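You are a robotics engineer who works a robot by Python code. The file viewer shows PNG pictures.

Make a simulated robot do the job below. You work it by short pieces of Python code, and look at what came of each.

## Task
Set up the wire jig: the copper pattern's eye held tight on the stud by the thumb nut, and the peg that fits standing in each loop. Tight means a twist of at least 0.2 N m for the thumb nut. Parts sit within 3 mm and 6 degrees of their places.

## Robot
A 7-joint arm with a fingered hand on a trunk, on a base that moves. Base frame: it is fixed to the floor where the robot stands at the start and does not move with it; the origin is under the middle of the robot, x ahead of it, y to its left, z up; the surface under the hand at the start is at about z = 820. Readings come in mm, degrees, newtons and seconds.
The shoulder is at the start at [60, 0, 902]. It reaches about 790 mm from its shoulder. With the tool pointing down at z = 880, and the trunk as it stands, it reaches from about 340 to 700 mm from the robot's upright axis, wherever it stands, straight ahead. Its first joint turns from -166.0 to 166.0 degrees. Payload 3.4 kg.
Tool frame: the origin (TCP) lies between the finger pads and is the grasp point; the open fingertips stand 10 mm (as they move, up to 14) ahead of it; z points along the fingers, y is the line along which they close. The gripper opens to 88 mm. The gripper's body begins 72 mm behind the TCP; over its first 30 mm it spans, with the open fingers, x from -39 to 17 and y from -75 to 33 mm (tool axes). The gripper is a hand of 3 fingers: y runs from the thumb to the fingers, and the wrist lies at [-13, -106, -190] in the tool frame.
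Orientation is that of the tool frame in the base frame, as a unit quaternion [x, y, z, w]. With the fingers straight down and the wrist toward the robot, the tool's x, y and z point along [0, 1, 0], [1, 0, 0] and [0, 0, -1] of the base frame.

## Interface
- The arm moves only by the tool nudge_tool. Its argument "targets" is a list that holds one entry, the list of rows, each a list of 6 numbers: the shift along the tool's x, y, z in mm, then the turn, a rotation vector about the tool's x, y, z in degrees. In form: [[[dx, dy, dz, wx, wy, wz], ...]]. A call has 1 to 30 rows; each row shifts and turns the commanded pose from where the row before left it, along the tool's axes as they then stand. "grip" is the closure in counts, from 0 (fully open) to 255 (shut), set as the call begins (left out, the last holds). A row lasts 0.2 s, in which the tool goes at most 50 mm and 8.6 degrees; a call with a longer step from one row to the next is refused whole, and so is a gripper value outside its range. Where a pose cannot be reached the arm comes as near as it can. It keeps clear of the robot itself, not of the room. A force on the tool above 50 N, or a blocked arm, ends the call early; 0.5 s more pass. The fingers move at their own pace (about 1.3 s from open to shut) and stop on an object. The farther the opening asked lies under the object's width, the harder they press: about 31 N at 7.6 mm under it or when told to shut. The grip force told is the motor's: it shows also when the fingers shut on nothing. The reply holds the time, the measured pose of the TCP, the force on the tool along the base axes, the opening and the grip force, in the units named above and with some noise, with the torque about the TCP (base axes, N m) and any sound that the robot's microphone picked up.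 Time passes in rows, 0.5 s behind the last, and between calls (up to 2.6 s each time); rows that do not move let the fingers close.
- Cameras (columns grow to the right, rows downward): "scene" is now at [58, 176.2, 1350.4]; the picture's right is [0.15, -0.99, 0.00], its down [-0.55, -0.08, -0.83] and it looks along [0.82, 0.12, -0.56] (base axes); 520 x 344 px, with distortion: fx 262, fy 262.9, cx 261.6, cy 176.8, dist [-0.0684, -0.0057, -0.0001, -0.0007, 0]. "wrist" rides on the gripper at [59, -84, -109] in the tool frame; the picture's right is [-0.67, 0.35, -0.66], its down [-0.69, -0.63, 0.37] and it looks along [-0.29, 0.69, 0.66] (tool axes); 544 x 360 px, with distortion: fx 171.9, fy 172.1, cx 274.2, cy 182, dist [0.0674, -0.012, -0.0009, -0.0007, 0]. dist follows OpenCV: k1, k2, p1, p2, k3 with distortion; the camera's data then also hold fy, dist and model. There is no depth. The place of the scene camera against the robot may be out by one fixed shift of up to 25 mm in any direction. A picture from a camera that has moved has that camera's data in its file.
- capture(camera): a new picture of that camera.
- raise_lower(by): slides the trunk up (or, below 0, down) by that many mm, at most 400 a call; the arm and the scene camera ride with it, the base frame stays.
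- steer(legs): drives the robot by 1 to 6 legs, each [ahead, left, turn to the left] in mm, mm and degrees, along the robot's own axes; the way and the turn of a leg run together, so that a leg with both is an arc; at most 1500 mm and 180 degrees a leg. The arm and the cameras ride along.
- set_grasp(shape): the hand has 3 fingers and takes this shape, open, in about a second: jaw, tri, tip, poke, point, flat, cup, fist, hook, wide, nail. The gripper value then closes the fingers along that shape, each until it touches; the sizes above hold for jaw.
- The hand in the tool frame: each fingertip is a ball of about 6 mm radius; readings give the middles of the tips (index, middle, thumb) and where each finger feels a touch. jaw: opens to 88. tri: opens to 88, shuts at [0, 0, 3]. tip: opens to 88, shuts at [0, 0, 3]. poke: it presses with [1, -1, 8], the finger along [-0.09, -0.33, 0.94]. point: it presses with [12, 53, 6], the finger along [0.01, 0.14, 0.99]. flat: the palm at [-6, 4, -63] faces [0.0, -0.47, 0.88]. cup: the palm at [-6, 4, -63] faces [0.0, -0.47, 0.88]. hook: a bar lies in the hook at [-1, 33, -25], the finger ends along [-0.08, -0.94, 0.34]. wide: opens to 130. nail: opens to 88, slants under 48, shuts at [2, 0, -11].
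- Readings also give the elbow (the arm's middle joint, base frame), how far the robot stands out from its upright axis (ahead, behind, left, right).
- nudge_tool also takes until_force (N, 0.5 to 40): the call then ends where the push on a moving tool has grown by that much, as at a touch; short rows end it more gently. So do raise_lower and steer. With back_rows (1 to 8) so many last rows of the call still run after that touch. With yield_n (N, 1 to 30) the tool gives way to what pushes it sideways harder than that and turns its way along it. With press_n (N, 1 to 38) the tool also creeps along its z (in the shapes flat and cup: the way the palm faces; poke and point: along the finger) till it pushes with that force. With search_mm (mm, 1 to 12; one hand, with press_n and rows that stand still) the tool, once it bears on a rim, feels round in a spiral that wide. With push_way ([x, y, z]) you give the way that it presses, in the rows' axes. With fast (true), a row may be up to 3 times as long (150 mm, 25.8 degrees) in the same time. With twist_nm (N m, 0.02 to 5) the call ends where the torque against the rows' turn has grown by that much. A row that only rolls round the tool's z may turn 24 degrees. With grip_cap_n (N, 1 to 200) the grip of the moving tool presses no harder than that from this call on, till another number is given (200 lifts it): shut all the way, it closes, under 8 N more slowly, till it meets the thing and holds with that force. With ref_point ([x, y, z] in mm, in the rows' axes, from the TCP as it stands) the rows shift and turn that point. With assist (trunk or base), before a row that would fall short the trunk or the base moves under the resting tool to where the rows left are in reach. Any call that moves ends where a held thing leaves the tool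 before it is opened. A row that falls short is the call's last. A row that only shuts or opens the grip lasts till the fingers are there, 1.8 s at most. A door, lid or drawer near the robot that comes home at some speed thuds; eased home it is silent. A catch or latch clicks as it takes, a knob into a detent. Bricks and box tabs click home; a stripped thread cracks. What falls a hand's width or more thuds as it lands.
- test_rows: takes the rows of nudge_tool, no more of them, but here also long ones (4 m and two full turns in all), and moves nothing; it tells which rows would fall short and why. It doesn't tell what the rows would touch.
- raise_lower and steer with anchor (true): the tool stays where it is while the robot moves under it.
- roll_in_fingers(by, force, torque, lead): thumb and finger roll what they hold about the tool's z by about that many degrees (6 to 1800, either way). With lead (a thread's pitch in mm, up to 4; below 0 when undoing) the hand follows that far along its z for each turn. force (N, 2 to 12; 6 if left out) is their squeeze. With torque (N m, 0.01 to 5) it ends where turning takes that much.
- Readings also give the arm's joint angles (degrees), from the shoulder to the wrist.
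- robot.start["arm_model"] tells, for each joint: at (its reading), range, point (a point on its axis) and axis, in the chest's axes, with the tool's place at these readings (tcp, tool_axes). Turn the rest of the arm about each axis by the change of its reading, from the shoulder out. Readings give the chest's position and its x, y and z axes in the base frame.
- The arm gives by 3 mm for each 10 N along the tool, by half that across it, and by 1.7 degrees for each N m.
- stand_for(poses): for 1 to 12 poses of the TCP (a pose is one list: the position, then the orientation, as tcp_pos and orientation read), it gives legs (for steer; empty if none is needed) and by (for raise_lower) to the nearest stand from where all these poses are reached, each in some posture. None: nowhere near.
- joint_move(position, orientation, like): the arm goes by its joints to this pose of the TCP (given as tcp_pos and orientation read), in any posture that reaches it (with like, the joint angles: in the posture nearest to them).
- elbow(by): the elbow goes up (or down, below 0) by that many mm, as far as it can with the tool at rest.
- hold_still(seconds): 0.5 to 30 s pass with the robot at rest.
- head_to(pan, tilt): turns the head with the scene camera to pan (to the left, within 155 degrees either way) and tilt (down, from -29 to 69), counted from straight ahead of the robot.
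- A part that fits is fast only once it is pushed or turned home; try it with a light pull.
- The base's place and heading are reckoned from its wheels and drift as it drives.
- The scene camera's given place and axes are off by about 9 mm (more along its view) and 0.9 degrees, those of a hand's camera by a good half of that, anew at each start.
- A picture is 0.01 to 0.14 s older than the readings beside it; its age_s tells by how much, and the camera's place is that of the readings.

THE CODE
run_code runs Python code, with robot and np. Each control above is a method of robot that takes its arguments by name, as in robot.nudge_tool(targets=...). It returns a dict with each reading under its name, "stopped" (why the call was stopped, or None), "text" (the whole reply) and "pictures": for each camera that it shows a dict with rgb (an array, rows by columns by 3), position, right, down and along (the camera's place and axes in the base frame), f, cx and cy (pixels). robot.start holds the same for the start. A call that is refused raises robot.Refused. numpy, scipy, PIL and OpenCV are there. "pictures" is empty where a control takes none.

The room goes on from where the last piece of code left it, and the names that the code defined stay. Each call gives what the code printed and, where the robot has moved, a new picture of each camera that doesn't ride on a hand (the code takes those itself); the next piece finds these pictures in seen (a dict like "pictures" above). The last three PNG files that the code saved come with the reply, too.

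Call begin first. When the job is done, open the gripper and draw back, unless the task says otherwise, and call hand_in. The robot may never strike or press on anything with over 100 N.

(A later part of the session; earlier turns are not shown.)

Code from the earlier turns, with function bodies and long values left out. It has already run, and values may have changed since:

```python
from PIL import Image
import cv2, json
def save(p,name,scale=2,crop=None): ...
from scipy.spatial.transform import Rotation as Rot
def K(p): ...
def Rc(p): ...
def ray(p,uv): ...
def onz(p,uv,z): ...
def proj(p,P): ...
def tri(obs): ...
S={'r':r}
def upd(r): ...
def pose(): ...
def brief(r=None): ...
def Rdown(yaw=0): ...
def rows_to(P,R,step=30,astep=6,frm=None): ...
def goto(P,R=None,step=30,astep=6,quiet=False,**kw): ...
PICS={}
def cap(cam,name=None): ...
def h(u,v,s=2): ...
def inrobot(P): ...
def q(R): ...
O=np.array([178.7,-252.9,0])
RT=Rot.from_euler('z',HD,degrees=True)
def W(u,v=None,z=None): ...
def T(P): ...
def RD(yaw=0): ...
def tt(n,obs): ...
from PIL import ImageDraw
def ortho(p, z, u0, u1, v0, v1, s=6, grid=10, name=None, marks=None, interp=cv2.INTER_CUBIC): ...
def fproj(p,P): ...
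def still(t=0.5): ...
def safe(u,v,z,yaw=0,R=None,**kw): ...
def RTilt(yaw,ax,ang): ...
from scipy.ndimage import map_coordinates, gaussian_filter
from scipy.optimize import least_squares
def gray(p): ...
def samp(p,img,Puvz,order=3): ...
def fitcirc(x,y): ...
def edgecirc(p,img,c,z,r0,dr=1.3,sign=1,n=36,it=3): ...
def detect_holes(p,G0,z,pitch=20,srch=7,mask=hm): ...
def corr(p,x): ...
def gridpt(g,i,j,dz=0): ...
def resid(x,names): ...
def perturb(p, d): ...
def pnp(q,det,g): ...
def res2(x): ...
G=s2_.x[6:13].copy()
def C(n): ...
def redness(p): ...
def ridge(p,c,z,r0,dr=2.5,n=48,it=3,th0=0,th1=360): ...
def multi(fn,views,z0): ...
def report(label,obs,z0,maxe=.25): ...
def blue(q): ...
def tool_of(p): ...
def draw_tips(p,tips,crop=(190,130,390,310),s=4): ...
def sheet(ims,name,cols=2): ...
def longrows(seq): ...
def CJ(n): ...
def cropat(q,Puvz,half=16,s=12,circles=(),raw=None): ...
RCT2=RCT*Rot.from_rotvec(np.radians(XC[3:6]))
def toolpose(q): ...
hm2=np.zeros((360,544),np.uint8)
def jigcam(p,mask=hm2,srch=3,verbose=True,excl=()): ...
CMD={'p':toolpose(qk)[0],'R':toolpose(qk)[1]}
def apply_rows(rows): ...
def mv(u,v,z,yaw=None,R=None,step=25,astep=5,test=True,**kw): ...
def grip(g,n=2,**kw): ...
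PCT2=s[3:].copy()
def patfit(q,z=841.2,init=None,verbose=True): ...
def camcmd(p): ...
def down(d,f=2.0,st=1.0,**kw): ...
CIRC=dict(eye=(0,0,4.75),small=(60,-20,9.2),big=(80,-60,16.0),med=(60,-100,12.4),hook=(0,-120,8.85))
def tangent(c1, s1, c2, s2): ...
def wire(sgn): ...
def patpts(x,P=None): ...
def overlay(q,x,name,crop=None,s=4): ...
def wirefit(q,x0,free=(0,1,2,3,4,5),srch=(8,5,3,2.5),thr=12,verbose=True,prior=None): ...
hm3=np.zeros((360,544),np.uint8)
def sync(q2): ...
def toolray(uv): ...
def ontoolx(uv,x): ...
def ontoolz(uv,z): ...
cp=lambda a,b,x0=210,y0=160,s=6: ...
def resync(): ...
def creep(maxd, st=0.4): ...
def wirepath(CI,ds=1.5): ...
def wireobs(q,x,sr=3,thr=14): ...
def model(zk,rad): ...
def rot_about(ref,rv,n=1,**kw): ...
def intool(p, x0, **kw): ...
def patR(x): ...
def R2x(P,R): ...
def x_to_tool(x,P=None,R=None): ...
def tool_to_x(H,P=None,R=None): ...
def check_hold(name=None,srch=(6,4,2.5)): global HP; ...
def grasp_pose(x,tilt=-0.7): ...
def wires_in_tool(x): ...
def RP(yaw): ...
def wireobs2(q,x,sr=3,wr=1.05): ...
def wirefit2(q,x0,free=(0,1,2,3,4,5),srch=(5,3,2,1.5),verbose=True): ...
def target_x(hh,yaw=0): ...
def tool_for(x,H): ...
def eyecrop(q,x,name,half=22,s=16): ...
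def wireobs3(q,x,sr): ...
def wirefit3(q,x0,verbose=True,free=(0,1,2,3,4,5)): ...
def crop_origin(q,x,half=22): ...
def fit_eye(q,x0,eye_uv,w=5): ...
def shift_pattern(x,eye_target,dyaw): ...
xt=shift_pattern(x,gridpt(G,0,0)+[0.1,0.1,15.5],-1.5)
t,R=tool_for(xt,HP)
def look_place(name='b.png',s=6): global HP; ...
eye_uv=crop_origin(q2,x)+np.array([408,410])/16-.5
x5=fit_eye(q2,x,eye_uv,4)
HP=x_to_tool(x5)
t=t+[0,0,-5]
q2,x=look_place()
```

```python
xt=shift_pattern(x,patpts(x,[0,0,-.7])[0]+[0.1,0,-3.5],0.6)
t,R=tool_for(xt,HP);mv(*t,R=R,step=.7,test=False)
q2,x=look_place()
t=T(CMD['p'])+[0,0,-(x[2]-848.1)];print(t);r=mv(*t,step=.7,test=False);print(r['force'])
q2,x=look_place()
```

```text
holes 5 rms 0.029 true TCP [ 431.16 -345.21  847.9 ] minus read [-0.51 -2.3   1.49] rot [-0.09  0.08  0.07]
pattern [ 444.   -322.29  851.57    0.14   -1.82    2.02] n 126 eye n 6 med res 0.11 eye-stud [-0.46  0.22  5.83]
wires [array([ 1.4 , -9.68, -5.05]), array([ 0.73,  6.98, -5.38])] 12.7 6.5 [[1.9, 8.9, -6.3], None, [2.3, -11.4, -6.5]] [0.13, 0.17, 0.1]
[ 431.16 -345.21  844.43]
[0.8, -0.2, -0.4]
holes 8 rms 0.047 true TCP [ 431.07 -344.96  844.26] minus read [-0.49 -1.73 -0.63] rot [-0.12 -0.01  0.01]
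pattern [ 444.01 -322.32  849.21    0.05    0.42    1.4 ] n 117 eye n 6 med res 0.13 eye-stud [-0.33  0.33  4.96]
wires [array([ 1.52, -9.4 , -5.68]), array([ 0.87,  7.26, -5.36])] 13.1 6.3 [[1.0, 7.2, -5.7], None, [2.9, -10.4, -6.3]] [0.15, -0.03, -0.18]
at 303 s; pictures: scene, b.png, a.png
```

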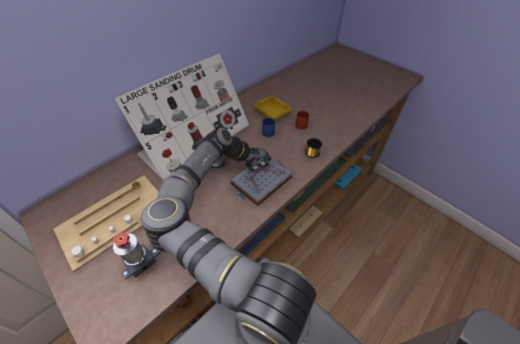

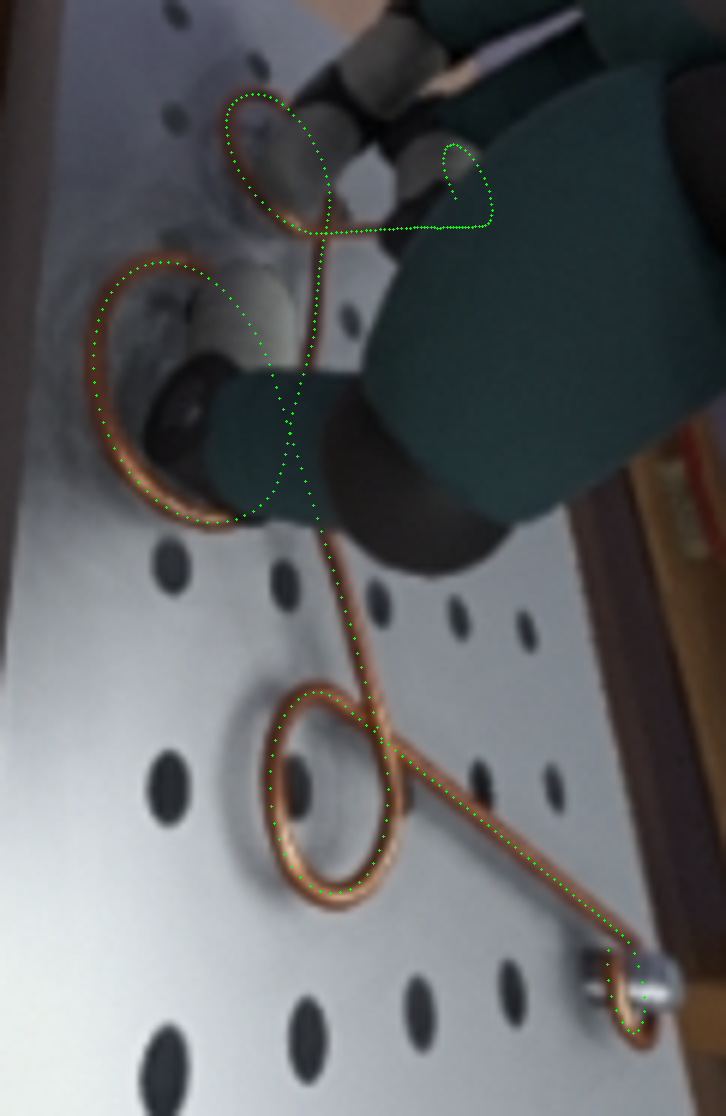

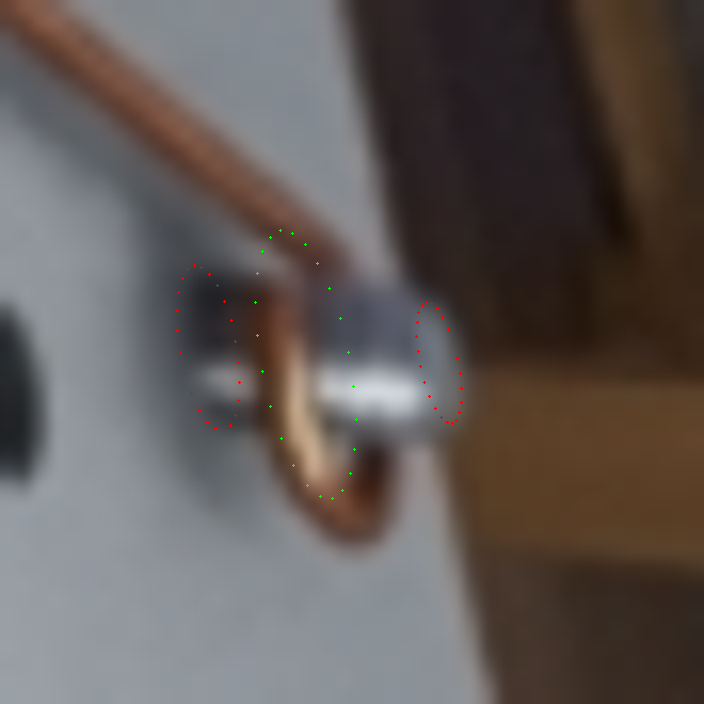

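```python
r=rot_about([1.5,-9.4,-5.7],[6,0,0],step=1,astep=.7,test=False);print(r['force'],r.get('touch'))
q2,x=look_place('c.png')
r=grip(192,4);print(r['grip_width'],r.get('touch'),r['force'])
q2,x=look_place()
```

```text
[-1.3, -0.8, 0.2] [[0.7, 7.7, -7.1], None, [3.2, -11.0, -6.0]]
holes 9 rms 0.066 true TCP [ 431.21 -344.42  843.46] minus read [-0.2  -2.21  0.1 ] rot [ 0.03 -0.1  -0.06]
pattern [ 444.49 -322.11  850.07   -0.02    2.82    0.51] n 118 eye n 6 med res 0.12 eye-stud [0.22 0.58 7.09]
wires [array([ 1.85, -9.8 , -5.61]), array([ 1.26,  6.85, -6.33])] 13.5 6.3 [[0.9, 7.5, -6.5], None, [3.5, -11.3, -5.9]] [-0.24, -1.08, 0.45]
22.1 None [-0.3, 0.2, -0.2]
holes 9 rms 0.051 true TCP [ 431.41 -343.97  843.06] minus read [-0.19 -2.14  0.18] rot [-0.09 -0.07  0.06]
pattern [ 444.2  -321.36  847.25    0.89   -0.57   -0.26] n 118 eye n 5 med res 0.13 eye-stud [-1.03  0.09 -0.35]
wires [array([ 1.69, -9.87, -3.94]), array([ 1.24,  6.74, -5.43])] 22.1 0.0 None [0.57, -0.16, -0.32]
at 309 s; pictures: scene, c.png, b.png, a.png
```

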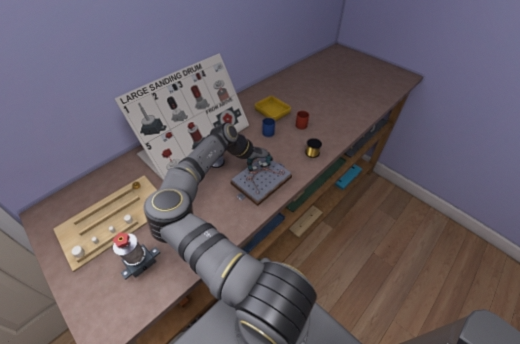

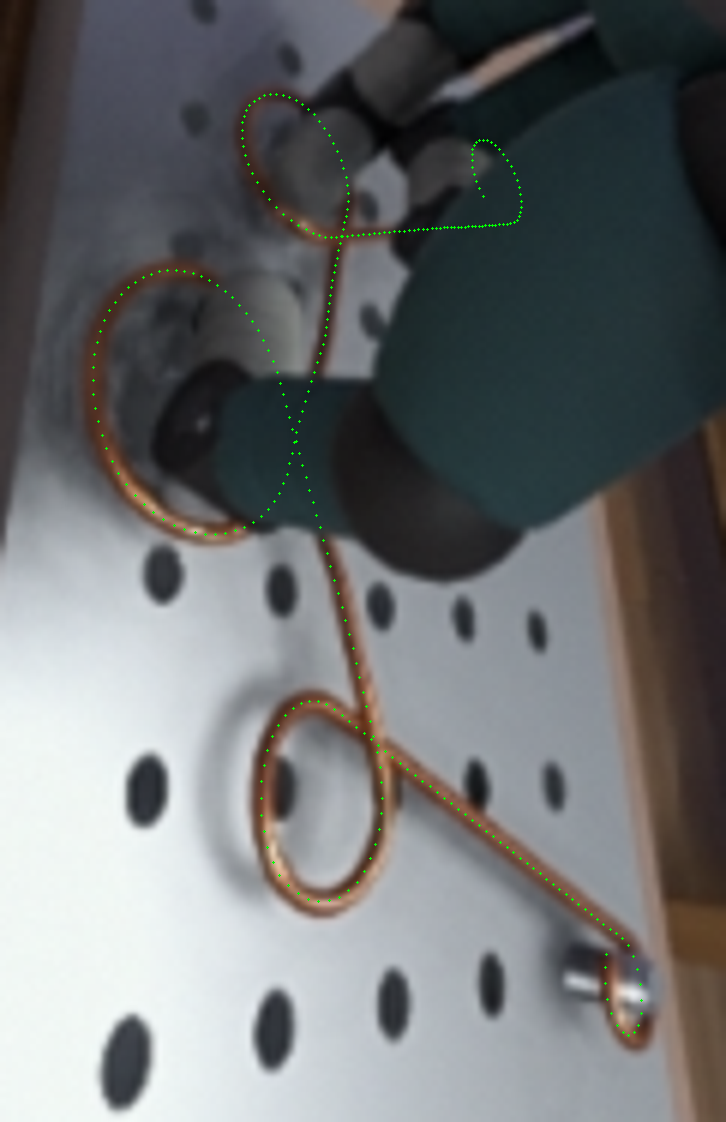

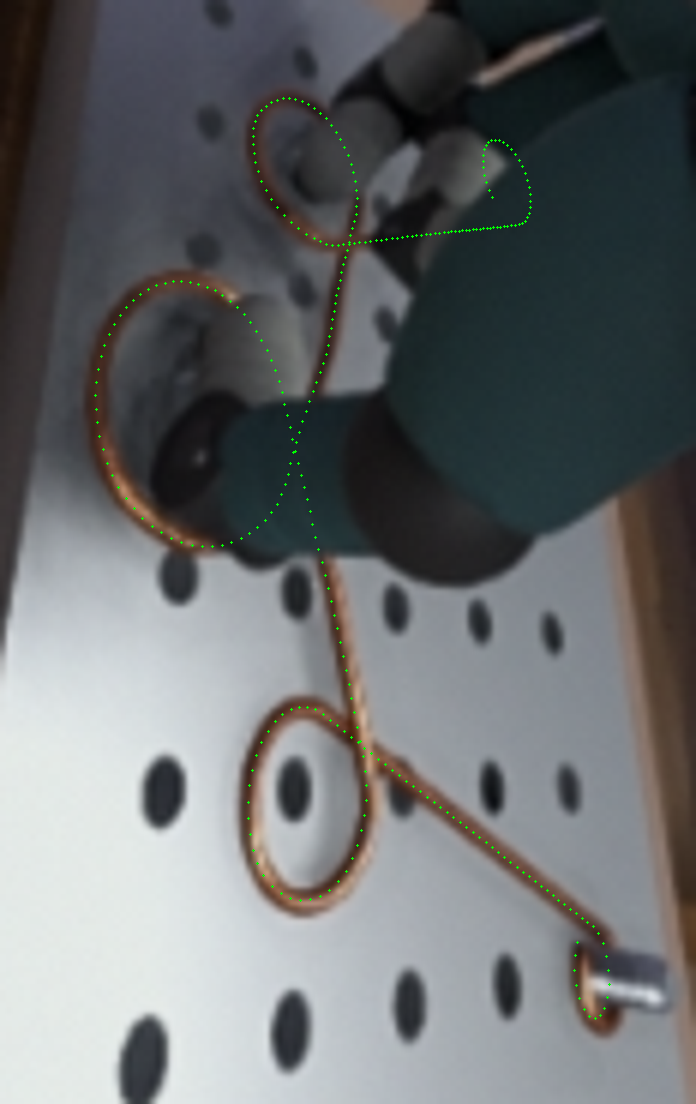

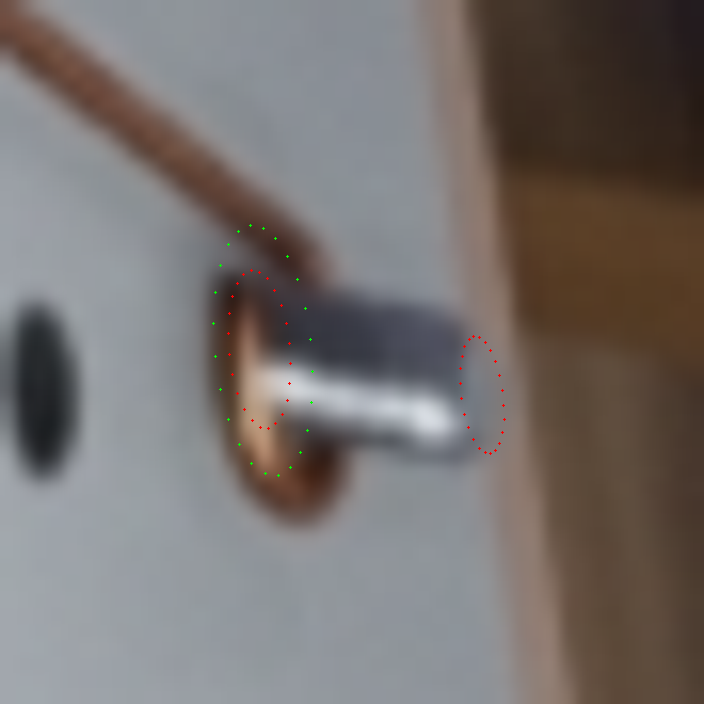

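```python
t=T(CMD['p']);mv(t[0],t[1],t[2]+8,step=1.5,test=False);mv(t[0],t[1],900,R=RD(-116),step=8)
mv(440,-350,905,-50); mv(470,-385,885,0)
def look_jig(name='a.png',x0=None,mask=None,s=8):
    r=still();p=cap('wrist');q2=jigcam(p,hm3 if mask is None else mask,srch=5);CMD['p'],CMD['R']=toolpose(q2)
    x=wirefit3(q2,target_x(0) if x0 is None else x0)
    for k,ij in dict(small=(3,1),big=(4,3),med=(3,5)).items(): print('  ',k,patpts(x,[*CIRC[k][:2],0])[0][:2]-gridpt(G,*ij)[:2])
    if name: ortho(q2,G[2]+1,345,470,-400,-245,s,name=name,grid=0,marks=[(*gridpt(G,*ij)[:2],r_) for ij,r_ in [((3,1),6.75),((4,3),13.6),((3,5),10.25)]])
    return q2,x
q2,x=look_jig();save(q2,'b.png',2.5)
```

```text
holes 23 rms 0.090 true TCP [ 469.01 -384.77  885.68] minus read [-0.16  0.81  0.63] rot [ 0.18 -0.11  0.12]
pattern [ 444.46 -321.45  847.56    0.48   -0.23   -0.11] n 187 eye n 0 med res 0.11 eye-stud [-0.34  0.59  0.52]
   small [-0.24  0.91]
   big [-0.03  1.02]
   med [0.18 0.92]
at 319 s; pictures: scene, a.png, b.png
```

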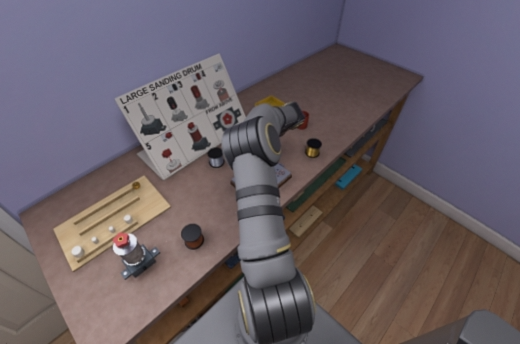

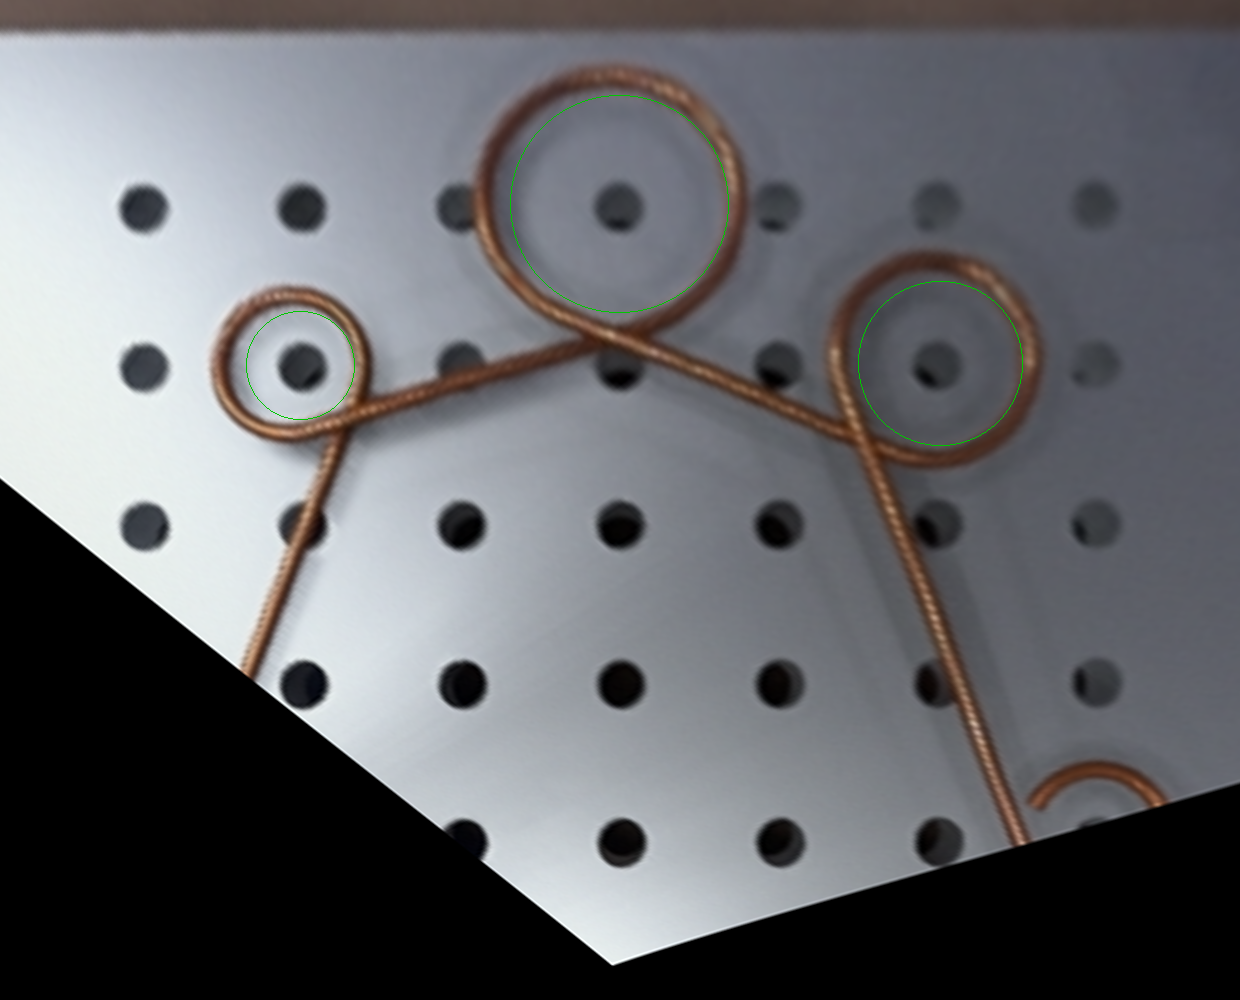

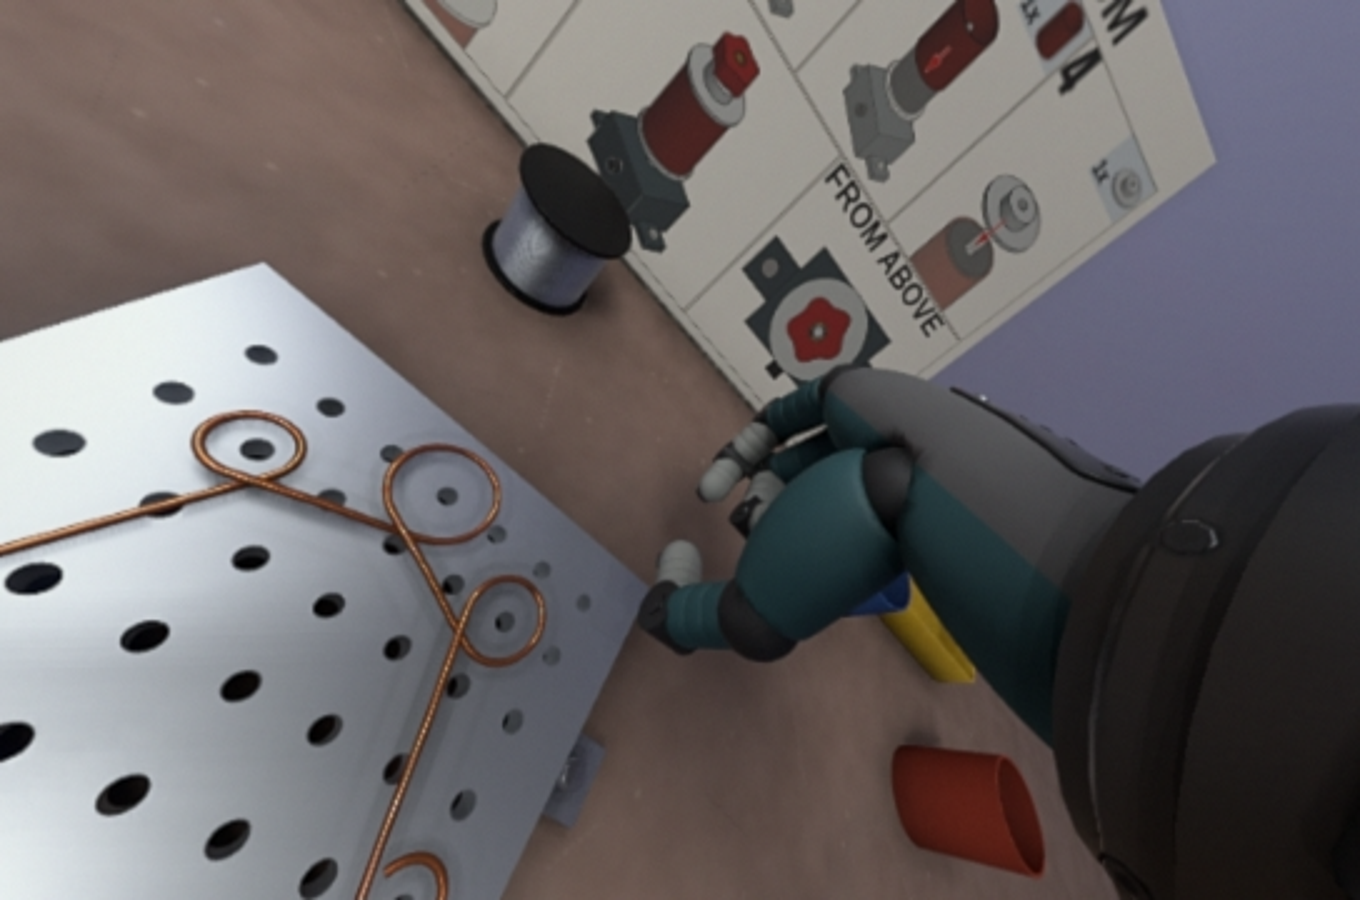

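```python
XJ=x.copy()
mv(470,-330,960,0); mv(540,-60,960,0)
r=upd(robot.set_grasp(shape='tip')); grip(100,3,grip_cap_n=8)
upd(robot.head_to(pan=0,tilt=45))
for n,(u,v,z,yaw) in dict(n_a=(610,-10,875,20),n_b=(690,-10,885,0),n_c=(700,0,880,-20),n_d=(650,60,875,-30)).items():
    mv(u,v,z,yaw); still(); cap('wrist',n); print(n,T(S['r']['tcp_pos']),T(CMD['p']))
nut=np.array([681.5,1.5,840.5])
sheet([cropat(C(n),nut+[0,0,-4],half=30,s=10,circles=[(*nut,13)]) for n in ['n_a','n_b','n_c','n_d']],'b.png',2)
```

```text
n_a [610.33 -12.07 874.3 ] [610. -10. 875.]
n_b [689.77 -11.29 883.6 ] [690. -10. 885.]
n_c [700.99  -1.58 880.4 ] [700.  -0. 880.]
n_d [649.68  59.4  873.8 ] [650.  60. 875.]
at 336 s; pictures: scene, b.png
```

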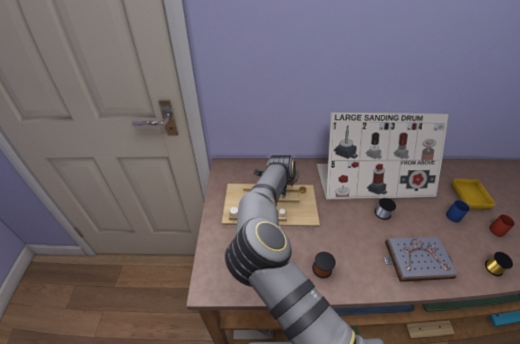

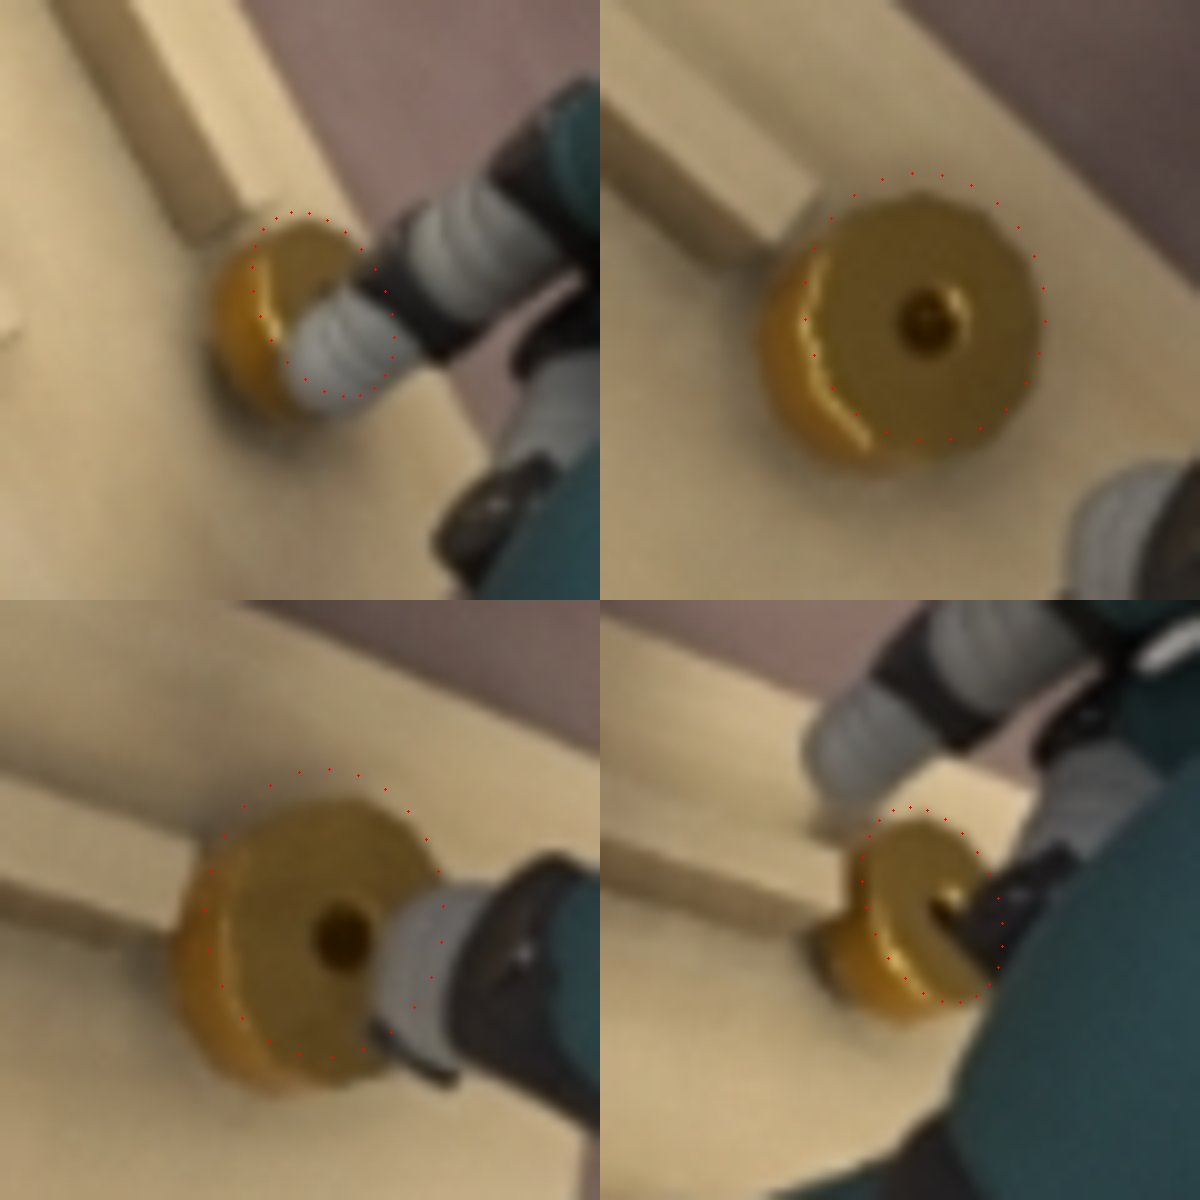

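```python
from scipy.spatial import ConvexHull
def cyl_hull(q,c,R,zt,zb,n=48,ch=0.8):
    th=np.linspace(0,2*np.pi,n,endpoint=False);pts=[]
    for rr,z in [(R-ch,zt),(R,zt-ch),(R,zb+ch),(R-ch,zb)]:
        pts.append(np.stack([c[0]+rr*np.cos(th),c[1]+rr*np.sin(th),np.full(n,z)],1))
    uv=fproj(q,O+RT.apply(np.concatenate(pts)));return uv
def support_res(uv,pts,nrm): return (pts*nrm).sum(1)-(uv@nrm.T).max(0)
def sil_edges(q,uv,img,sr=3,thr=.1,inside=None,outside=None,n=40):
    th=np.linspace(0,2*np.pi,n,endpoint=False);nr=np.c_[np.cos(th),np.sin(th)];base=uv[(uv@nr.T).argmax(0)]
    ss=np.arange(-sr-1.5,sr+1.51,.1);P=base[:,None]+ss[None,:,None]*nr[:,None]
    I=map_coordinates(img,[P[...,1],P[...,0]],order=1,cval=np.nan);g=I[:,20:]-I[:,:-20];sc=ss[10:-10]
    k=np.nan_to_num(g,nan=-9).argmax(1);i=np.arange(n);ok=(g[i,k]>thr)&(k>0)&(k<len(sc)-1)
    if inside is not None: ok&=inside(I[i,k])
    if outside is not None: ok&=outside(I[i,k+20])
    off=np.zeros(n)
    for j in np.where(ok)[0]:
        w=np.clip(np.nan_to_num(g[j])-.6*g[j,k[j]],0,None)*(np.abs(sc-sc[k[j]])<1.2);off[j]=(w*sc).sum()/w.sum()
    return (base+off[:,None]*nr)[ok],nr[ok]
def nutimg(q):
    a=np.asarray(q['rgb']).astype(float);return (a[...,2]+5)/(a[...,0]+5)
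NV=['n_a','n_b','n_c','n_d','t0','t1','t3','t4','t5','t7','t10','j0']
y=np.r_[681,0.5,13,840,830,np.zeros(3*len(NV))]
for it in range(3):
    OBn=[]
    for k,n in enumerate(NV):
        q=perturb(C(n),np.r_[y[5+3*k:8+3*k],0,0,0]);OBn.append(sil_edges(q,cyl_hull(q,y[:2],*y[2:5]),nutimg(q),sr=3 if it==0 else 2,thr=.12,inside=lambda v:v<.42,outside=lambda v:v<.75))
    def f(y):
        out=[]
        for k,n in enumerate(NV):
            q=perturb(C(n),np.r_[y[5+3*k:8+3*k],0,0,0]);out.append(support_res(cyl_hull(q,y[:2],*y[2:5]),*OBn[k])/.3);out.append(y[5+3*k:8+3*k]/.7)
        return np.concatenate(out)
    s=least_squares(f,y,loss='soft_l1');y=s.x
print(y[:5],[len(o[0]) for o in OBn]);print(y[5:].reshape(-1,3))
NUT=y[:5].copy()
sheet([cropat(perturb(C(n),np.r_[y[5+3*k:8+3*k],0,0,0]),[*NUT[:2],835],half=24,s=8,circles=[(*NUT[:2],NUT[3],NUT[2]),(*NUT[:2],NUT[4],NUT[2],(0,255,0))]) for k,n in enumerate(NV)],'b.png',4)
for n,obs in dict(trayBR=[(C('t0'),h(408,684)),(C('j0'),h(218,122,2.5))],trayTR=[(C('t0'),h(526,456)),(C('j0'),h(474,105,2.5)),(C('t4'),h(832,687,2.5))]).items(): tt(n,obs)
```

```text
[679.07   1.65  12.03 844.17 832.39] [18, 36, 25, 27, 28, 24, 36, 34, 32, 25, 31, 20]
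[[ 0.23  1.08  0.06]
 [ 1.25 -0.11 -1.11]
 [ 0.78 -0.22 -1.43]
 [-0.27  0.29  0.33]
 [-0.53  0.39 -1.14]
 [ 0.2   0.22  0.13]
 [ 0.17 -0.04  1.6 ]
 [-1.11 -0.44  1.41]
 [-0.52 -0.48  0.2 ]
 [ 0.07 -1.11 -1.66]
 [ 0.08  0.31  0.65]
 [-0.18  0.03  0.04]]
trayBR [533.08 -39.53 827.72] [[0.1, -0.1], [-0.1, -0.0]]
trayTR [712.29 -43.36 827.36] [[-0.7, -0.1], [0.4, 0.2], [0.5, 0.2]]
at 336 s; pictures: b.png
```

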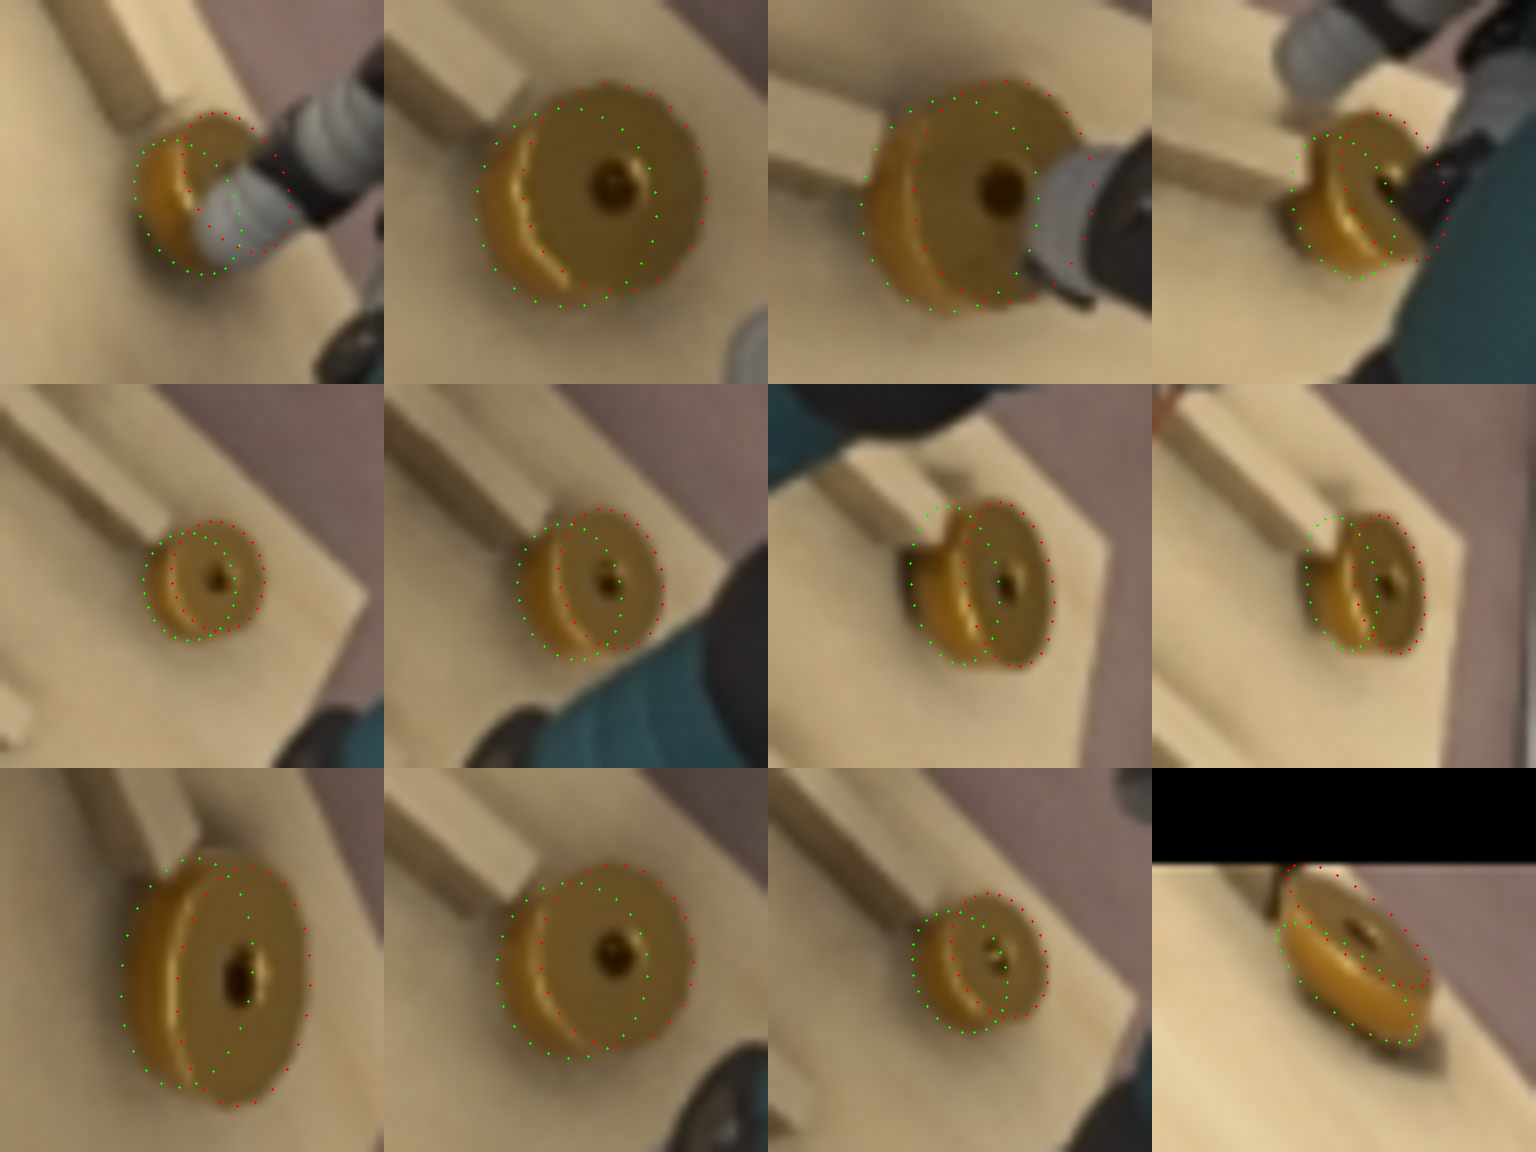

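```python
grip(132,3)
mv(672,10,880,0); mv(679.3,1.3,866,0)
p=resync();print(T(CMD['p']))
def nutfit(q,c0,zt,verbose=True,R=12.1,hgt=11.5,free=(0,1),img=None,**kw):
    y=np.array([c0[0],c0[1],zt],float);free=list(free)
    for sr in [4,2.5,2]:
        ob=sil_edges(q,cyl_hull(q,y[:2],R,y[2],y[2]-hgt),nutimg(q),sr=sr,thr=.12,inside=lambda v:v<.42,n=60)
        def f(w):
            yy=y.copy();yy[free]=w;return support_res(cyl_hull(q,yy[:2],R,yy[2],yy[2]-hgt),*ob)
        s=least_squares(f,y[free],loss='cauchy',f_scale=.3);y[free]=s.x
    if verbose: print('nut',y,len(ob[0]),'med %.2f'%np.median(np.abs(s.fun)))
    return y
yn=nutfit(camcmd(p),NUT[:2],NUT[3]);nutfit(camcmd(p),NUT[:2],NUT[3],free=(0,1,2))
mv(679.3,1.3,857,0);r=still();p=cap('wrist','n_e');print(T(r['tcp_pos']),T(toolpose(C(p))[0]),r['fingertips'])
yn=nutfit(camcmd(p),NUT[:2],NUT[3]);nutfit(camcmd(p),NUT[:2],NUT[3],free=(0,1,2))
cropat(camcmd(p),[*yn[:2],843],half=50,s=8,circles=[(*yn,12.1)]).save('a.png')
```

```text
[678.97   0.64 864.86]
nut [678.28   2.31 844.17] 36 med 0.14
nut [677.7    2.65 845.14] 38 med 0.11
[678.99   1.68 856.1 ] [678.98   0.93 856.42] [[-0.6, 26.8, 3.8], [-7.3, -3.3, -39.2], [0.1, -28.1, 2.9]]
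nut [678.5    2.13 844.17] 34 med 0.09
nut [678.36   2.2  844.39] 34 med 0.10
at 341 s; pictures: scene, a.png
```

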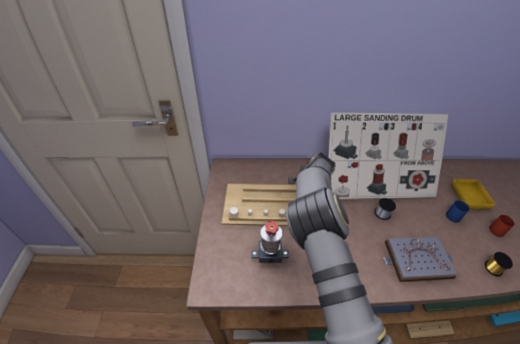

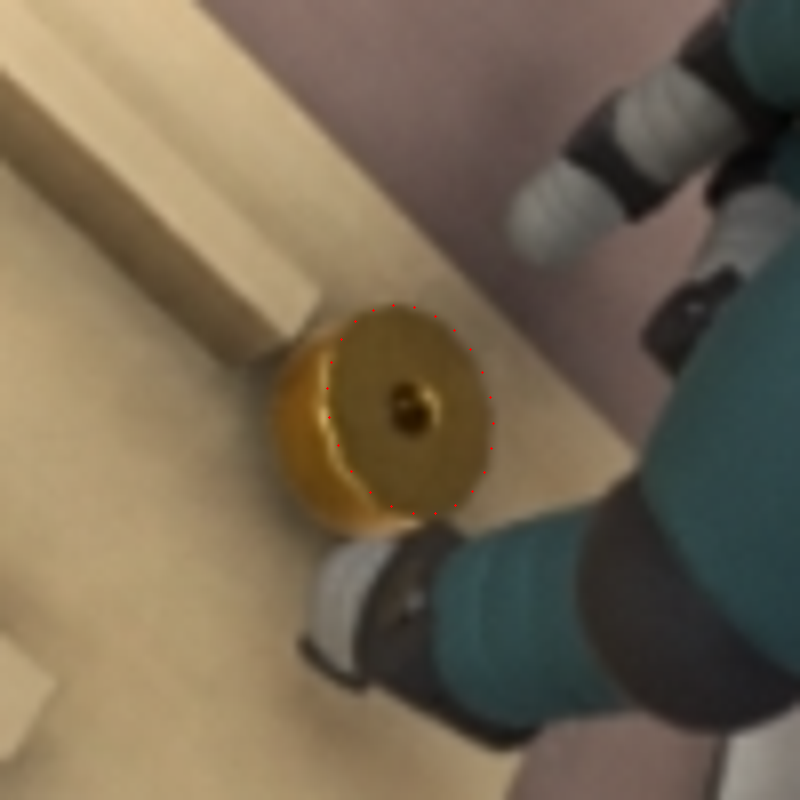

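```python
mv(679.0,1.7,850,0,test=False);r=down(8.2,f=2.5);r=still();p=cap('wrist');print(T(r['tcp_pos']),T(toolpose(C(p))[0]),r.get('touch'))
yn=nutfit(camcmd(p),NUT[:2],NUT[3]);yn=nutfit(camcmd(p),NUT[:2],NUT[3],free=(0,1,2));print('in tool',CMD['R'].inv().apply(W(yn)-CMD['p']))
cropat(camcmd(p),[*yn[:2],843],half=50,s=8,circles=[(*yn,12.1)]).save('a.png')
r=grip(200,5,grip_cap_n=8);print(r['grip_width'],r['gripper_force'],r.get('touch'),r['fingertips'])
r=still(1.5);print(r['grip_width'],r['gripper_force'],r.get('touch'),r['fingertips'],r['mean force'])
p=cap('wrist');yn=nutfit(camcmd(p),yn[:2],yn[2]);cropat(camcmd(p),[*yn[:2],843],half=50,s=8,circles=[(*yn,12.1)]).save('b.png')
```

```text
T [680.05   1.87 841.3 ] cmd [679.    1.7 841.8] F [0.2, 0.2, -0.2] touch None
[680.03   1.77 841.1 ] [680.03   1.7  840.18] None
nut [677.15   2.64 844.17] 39 med 0.16
nut [676.75   2.87 844.68] 39 med 0.13
in tool [ 1.17 -2.25 -2.88]
22.2 8.3 [[1.0, 12.0, 1.7], None, [0.2, -12.3, 1.9]] [[1.0, 14.6, 2.3], [-7.0, -3.0, -46.0], [-0.3, -16.2, 2.2]]
22.2 7.7 [[1.4, 12.2, 3.0], None, [0.2, -12.8, 1.8]] [[1.0, 14.6, 2.3], [-7.0, -1.8, -48.8], [-0.3, -16.2, 2.2]] [-0.04, 0.11, 0.34]
nut [677.81   3.07 844.68] 31 med 0.19
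at 348 s; pictures: scene, a.png, b.png
```

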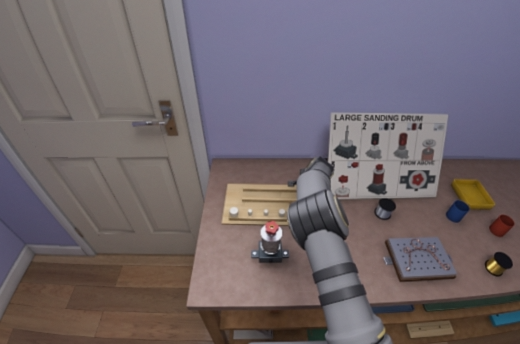

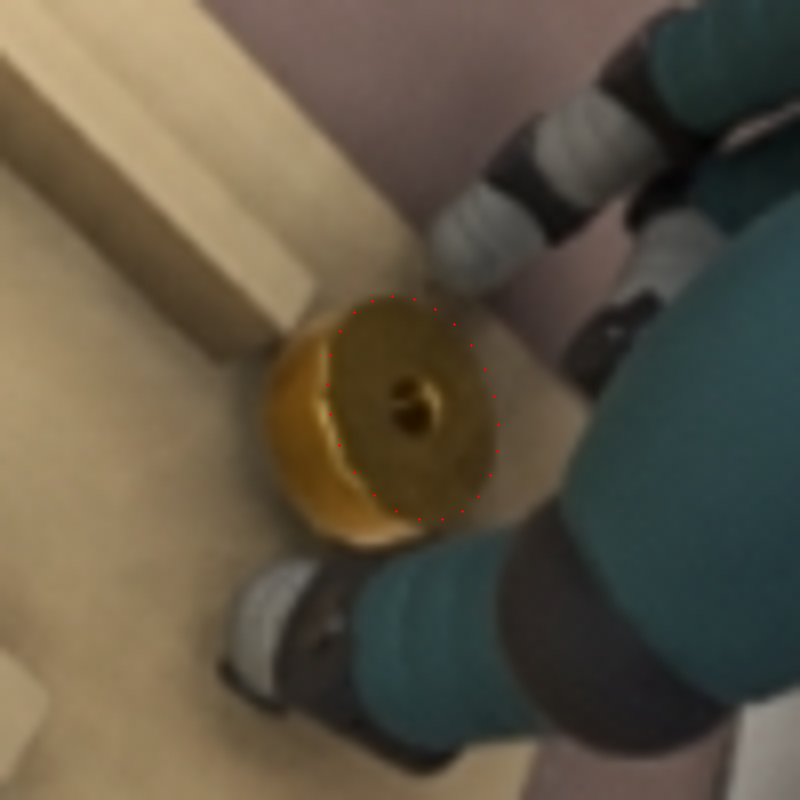

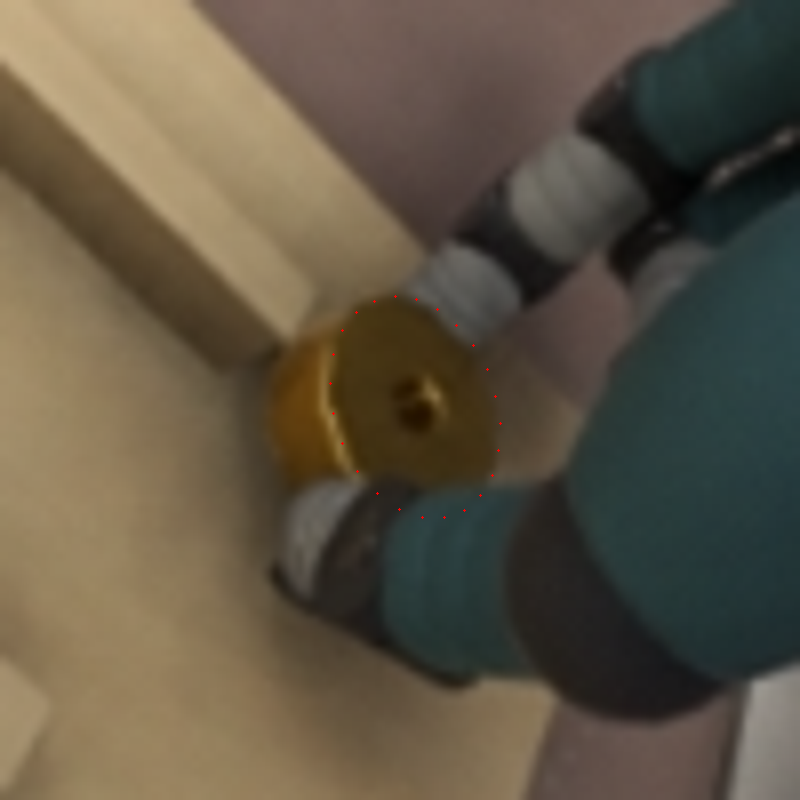

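```python
t=T(CMD['p']);mv(t[0],t[1],t[2]+8,step=2,test=False);r=mv(t[0]-5,t[1],895,step=8);print(r['grip_width'],r.get('touch'))
mv(560,-60,905,0,step=12);r=mv(420,-230,900,15,step=12);print(r['grip_width'],r.get('touch'))
upd(robot.head_to(pan=-45,tilt=50))
st=gridpt(G,0,0)
seq=[(W(st[0],st[1],890),RD(30)),(W(st[0],st[1],870),RD(30)),(W(st[0],st[1],870),RD(-40)),(W(st[0],st[1],870),RD(-110))]
print(robot.test_rows(targets=[longrows(seq)])['text'])
r=mv(st[0],st[1],888,30,step=10);r=still();print(r['joint angles'],r['grip_width'],r.get('touch'),T(r['tcp_pos']))
p=cap('wrist','m0');save(p,'a.png',2.5)
```

```text
21.0 [[0.4, 11.2, 3.7], None, [0.2, -12.6, 2.2]]
19.9 [[-0.1, 12.4, 2.2], None, [-0.7, -12.3, 3.6]]
every row is in reach
fingertips at the last pose, as now bent (base frame): [[587.0, -452.0, 868.0], [582.0, -433.0, 919.0], [591.0, -419.0, 869.0]]
[27.0, 36.2, -34.0, 108.6, 69.3, 62.7, -132.0] 20.1 [[0.0, 10.6, 3.0], None, [0.4, -13.2, 2.7]] [ 364.71 -261.61  887.6 ]
at 364 s; pictures: scene, a.png
```

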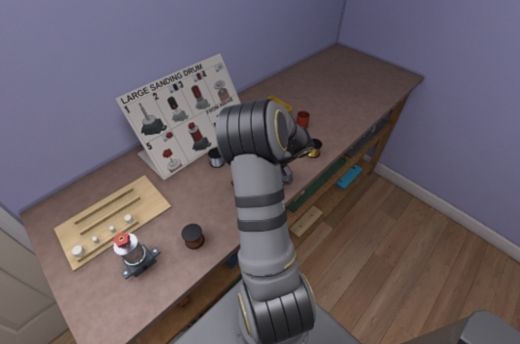

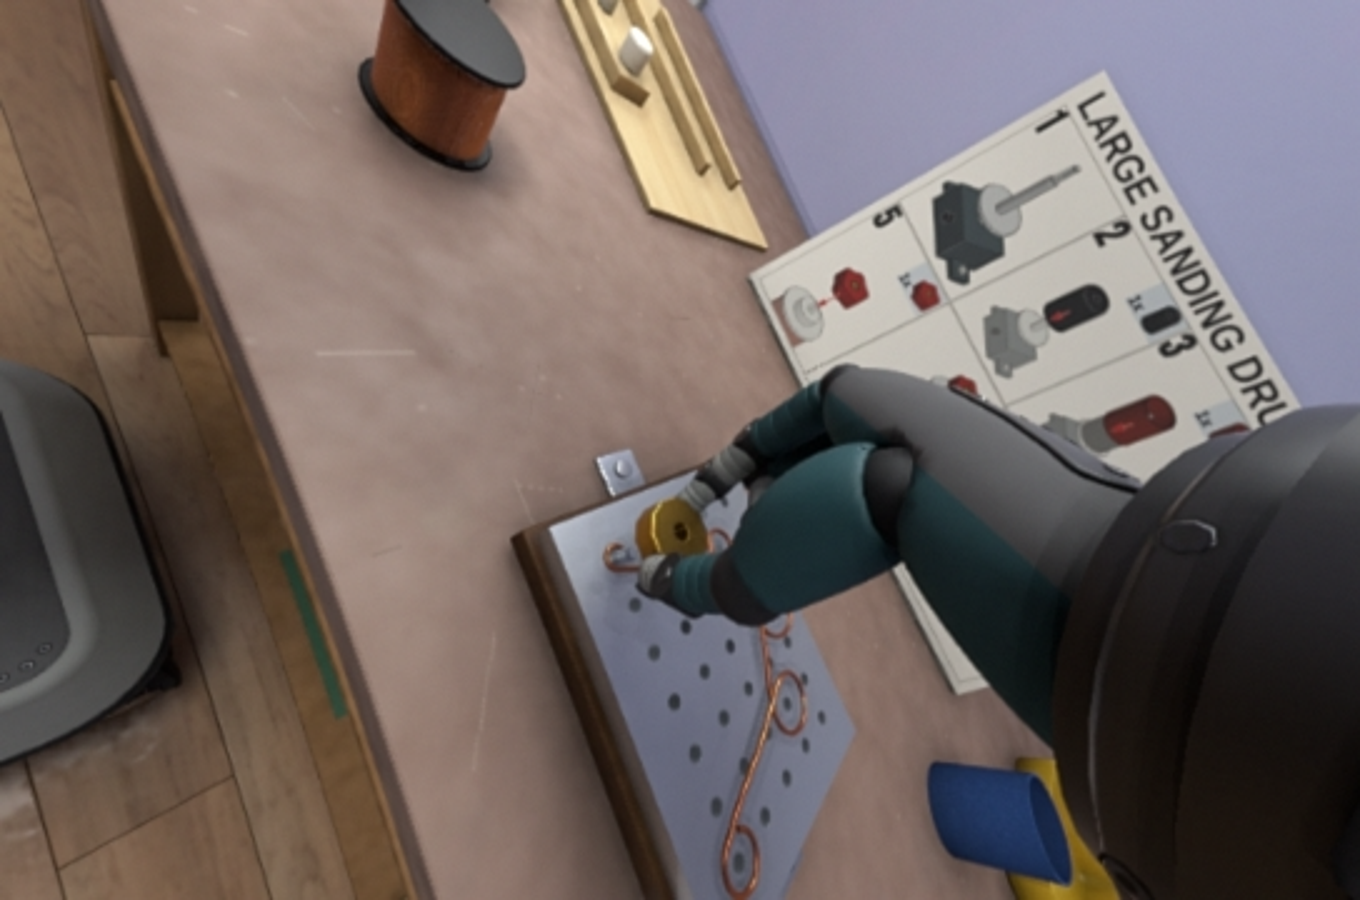

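```python
mv(st[0],st[1],882,0,step=5,astep=3);r=still();p=cap('wrist','m1')
hm4=hm2.copy();cv2.circle(hm4,(268,212),22,1,-1)
q2=jigcam(p,hm4,srch=5);CMD['p'],CMD['R']=toolpose(q2)
def toolcam(p):
    q=C(p);q['position']=PCT2;q['right'],q['down'],q['along']=RCT2.as_matrix().T;return q
def cyl_tool(y,R,hgt,ch=.8,n=48):
    # y: top centre (tool), tilt about tool x,y
    Rr=Rot.from_rotvec(np.radians([y[3],y[4],0]));th=np.linspace(0,2*np.pi,n,endpoint=False);pts=[]
    for rr,z in [(R-ch,0),(R,ch),(R,hgt-ch),(R-ch,hgt)]: pts.append(np.stack([rr*np.cos(th),rr*np.sin(th),np.full(n,z)],1))
    return Rr.apply(np.concatenate(pts))+y[:3]
def toolcrop(p,circles=(),pts=None,half=32,s=14,ctr=(268,214)):
    q=toolcam(p);x0,y0=ctr[0]-half,ctr[1]-half
    im=Image.fromarray(np.asarray(p['rgb']).astype(np.uint8)).crop((x0,y0,x0+2*half,y0+2*half)).resize((2*half*s,2*half*s),Image.BICUBIC);d=ImageDraw.Draw(im)
    if pts is not None:
        for a in (fproj(q,pts)+.5-[x0,y0])*s: d.ellipse([a[0]-1,a[1]-1,a[0]+1,a[1]+1],fill=(0,255,0))
    return im
yt=np.array([.5,-.3,-1.8,0,0]);toolcrop(p,pts=np.r_[cyl_tool(yt,12.1,11.5)[:48],cyl_tool(yt,12.1,11.5)[144:],cyl_tool(yt,3.8,1)[:48:3]]).save('a.png')
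toolcrop(PICS['m0']).save('b.png');print(r.get('touch'),r['fingertips'])
```

```text
holes 5 rms 0.052 true TCP [ 365.32 -261.84  881.41] minus read [-0.03  0.4  -0.56] rot [ 0.03 -0.04 -0.  ]
[[0.1, 12.7, 4.1], None, [-1.9, -13.4, 3.1]] [[-0.3, 16.7, 4.1], [-7.0, -2.8, -45.0], [0.3, -16.5, 2.8]]
at 367 s; pictures: scene, a.png, b.png
```

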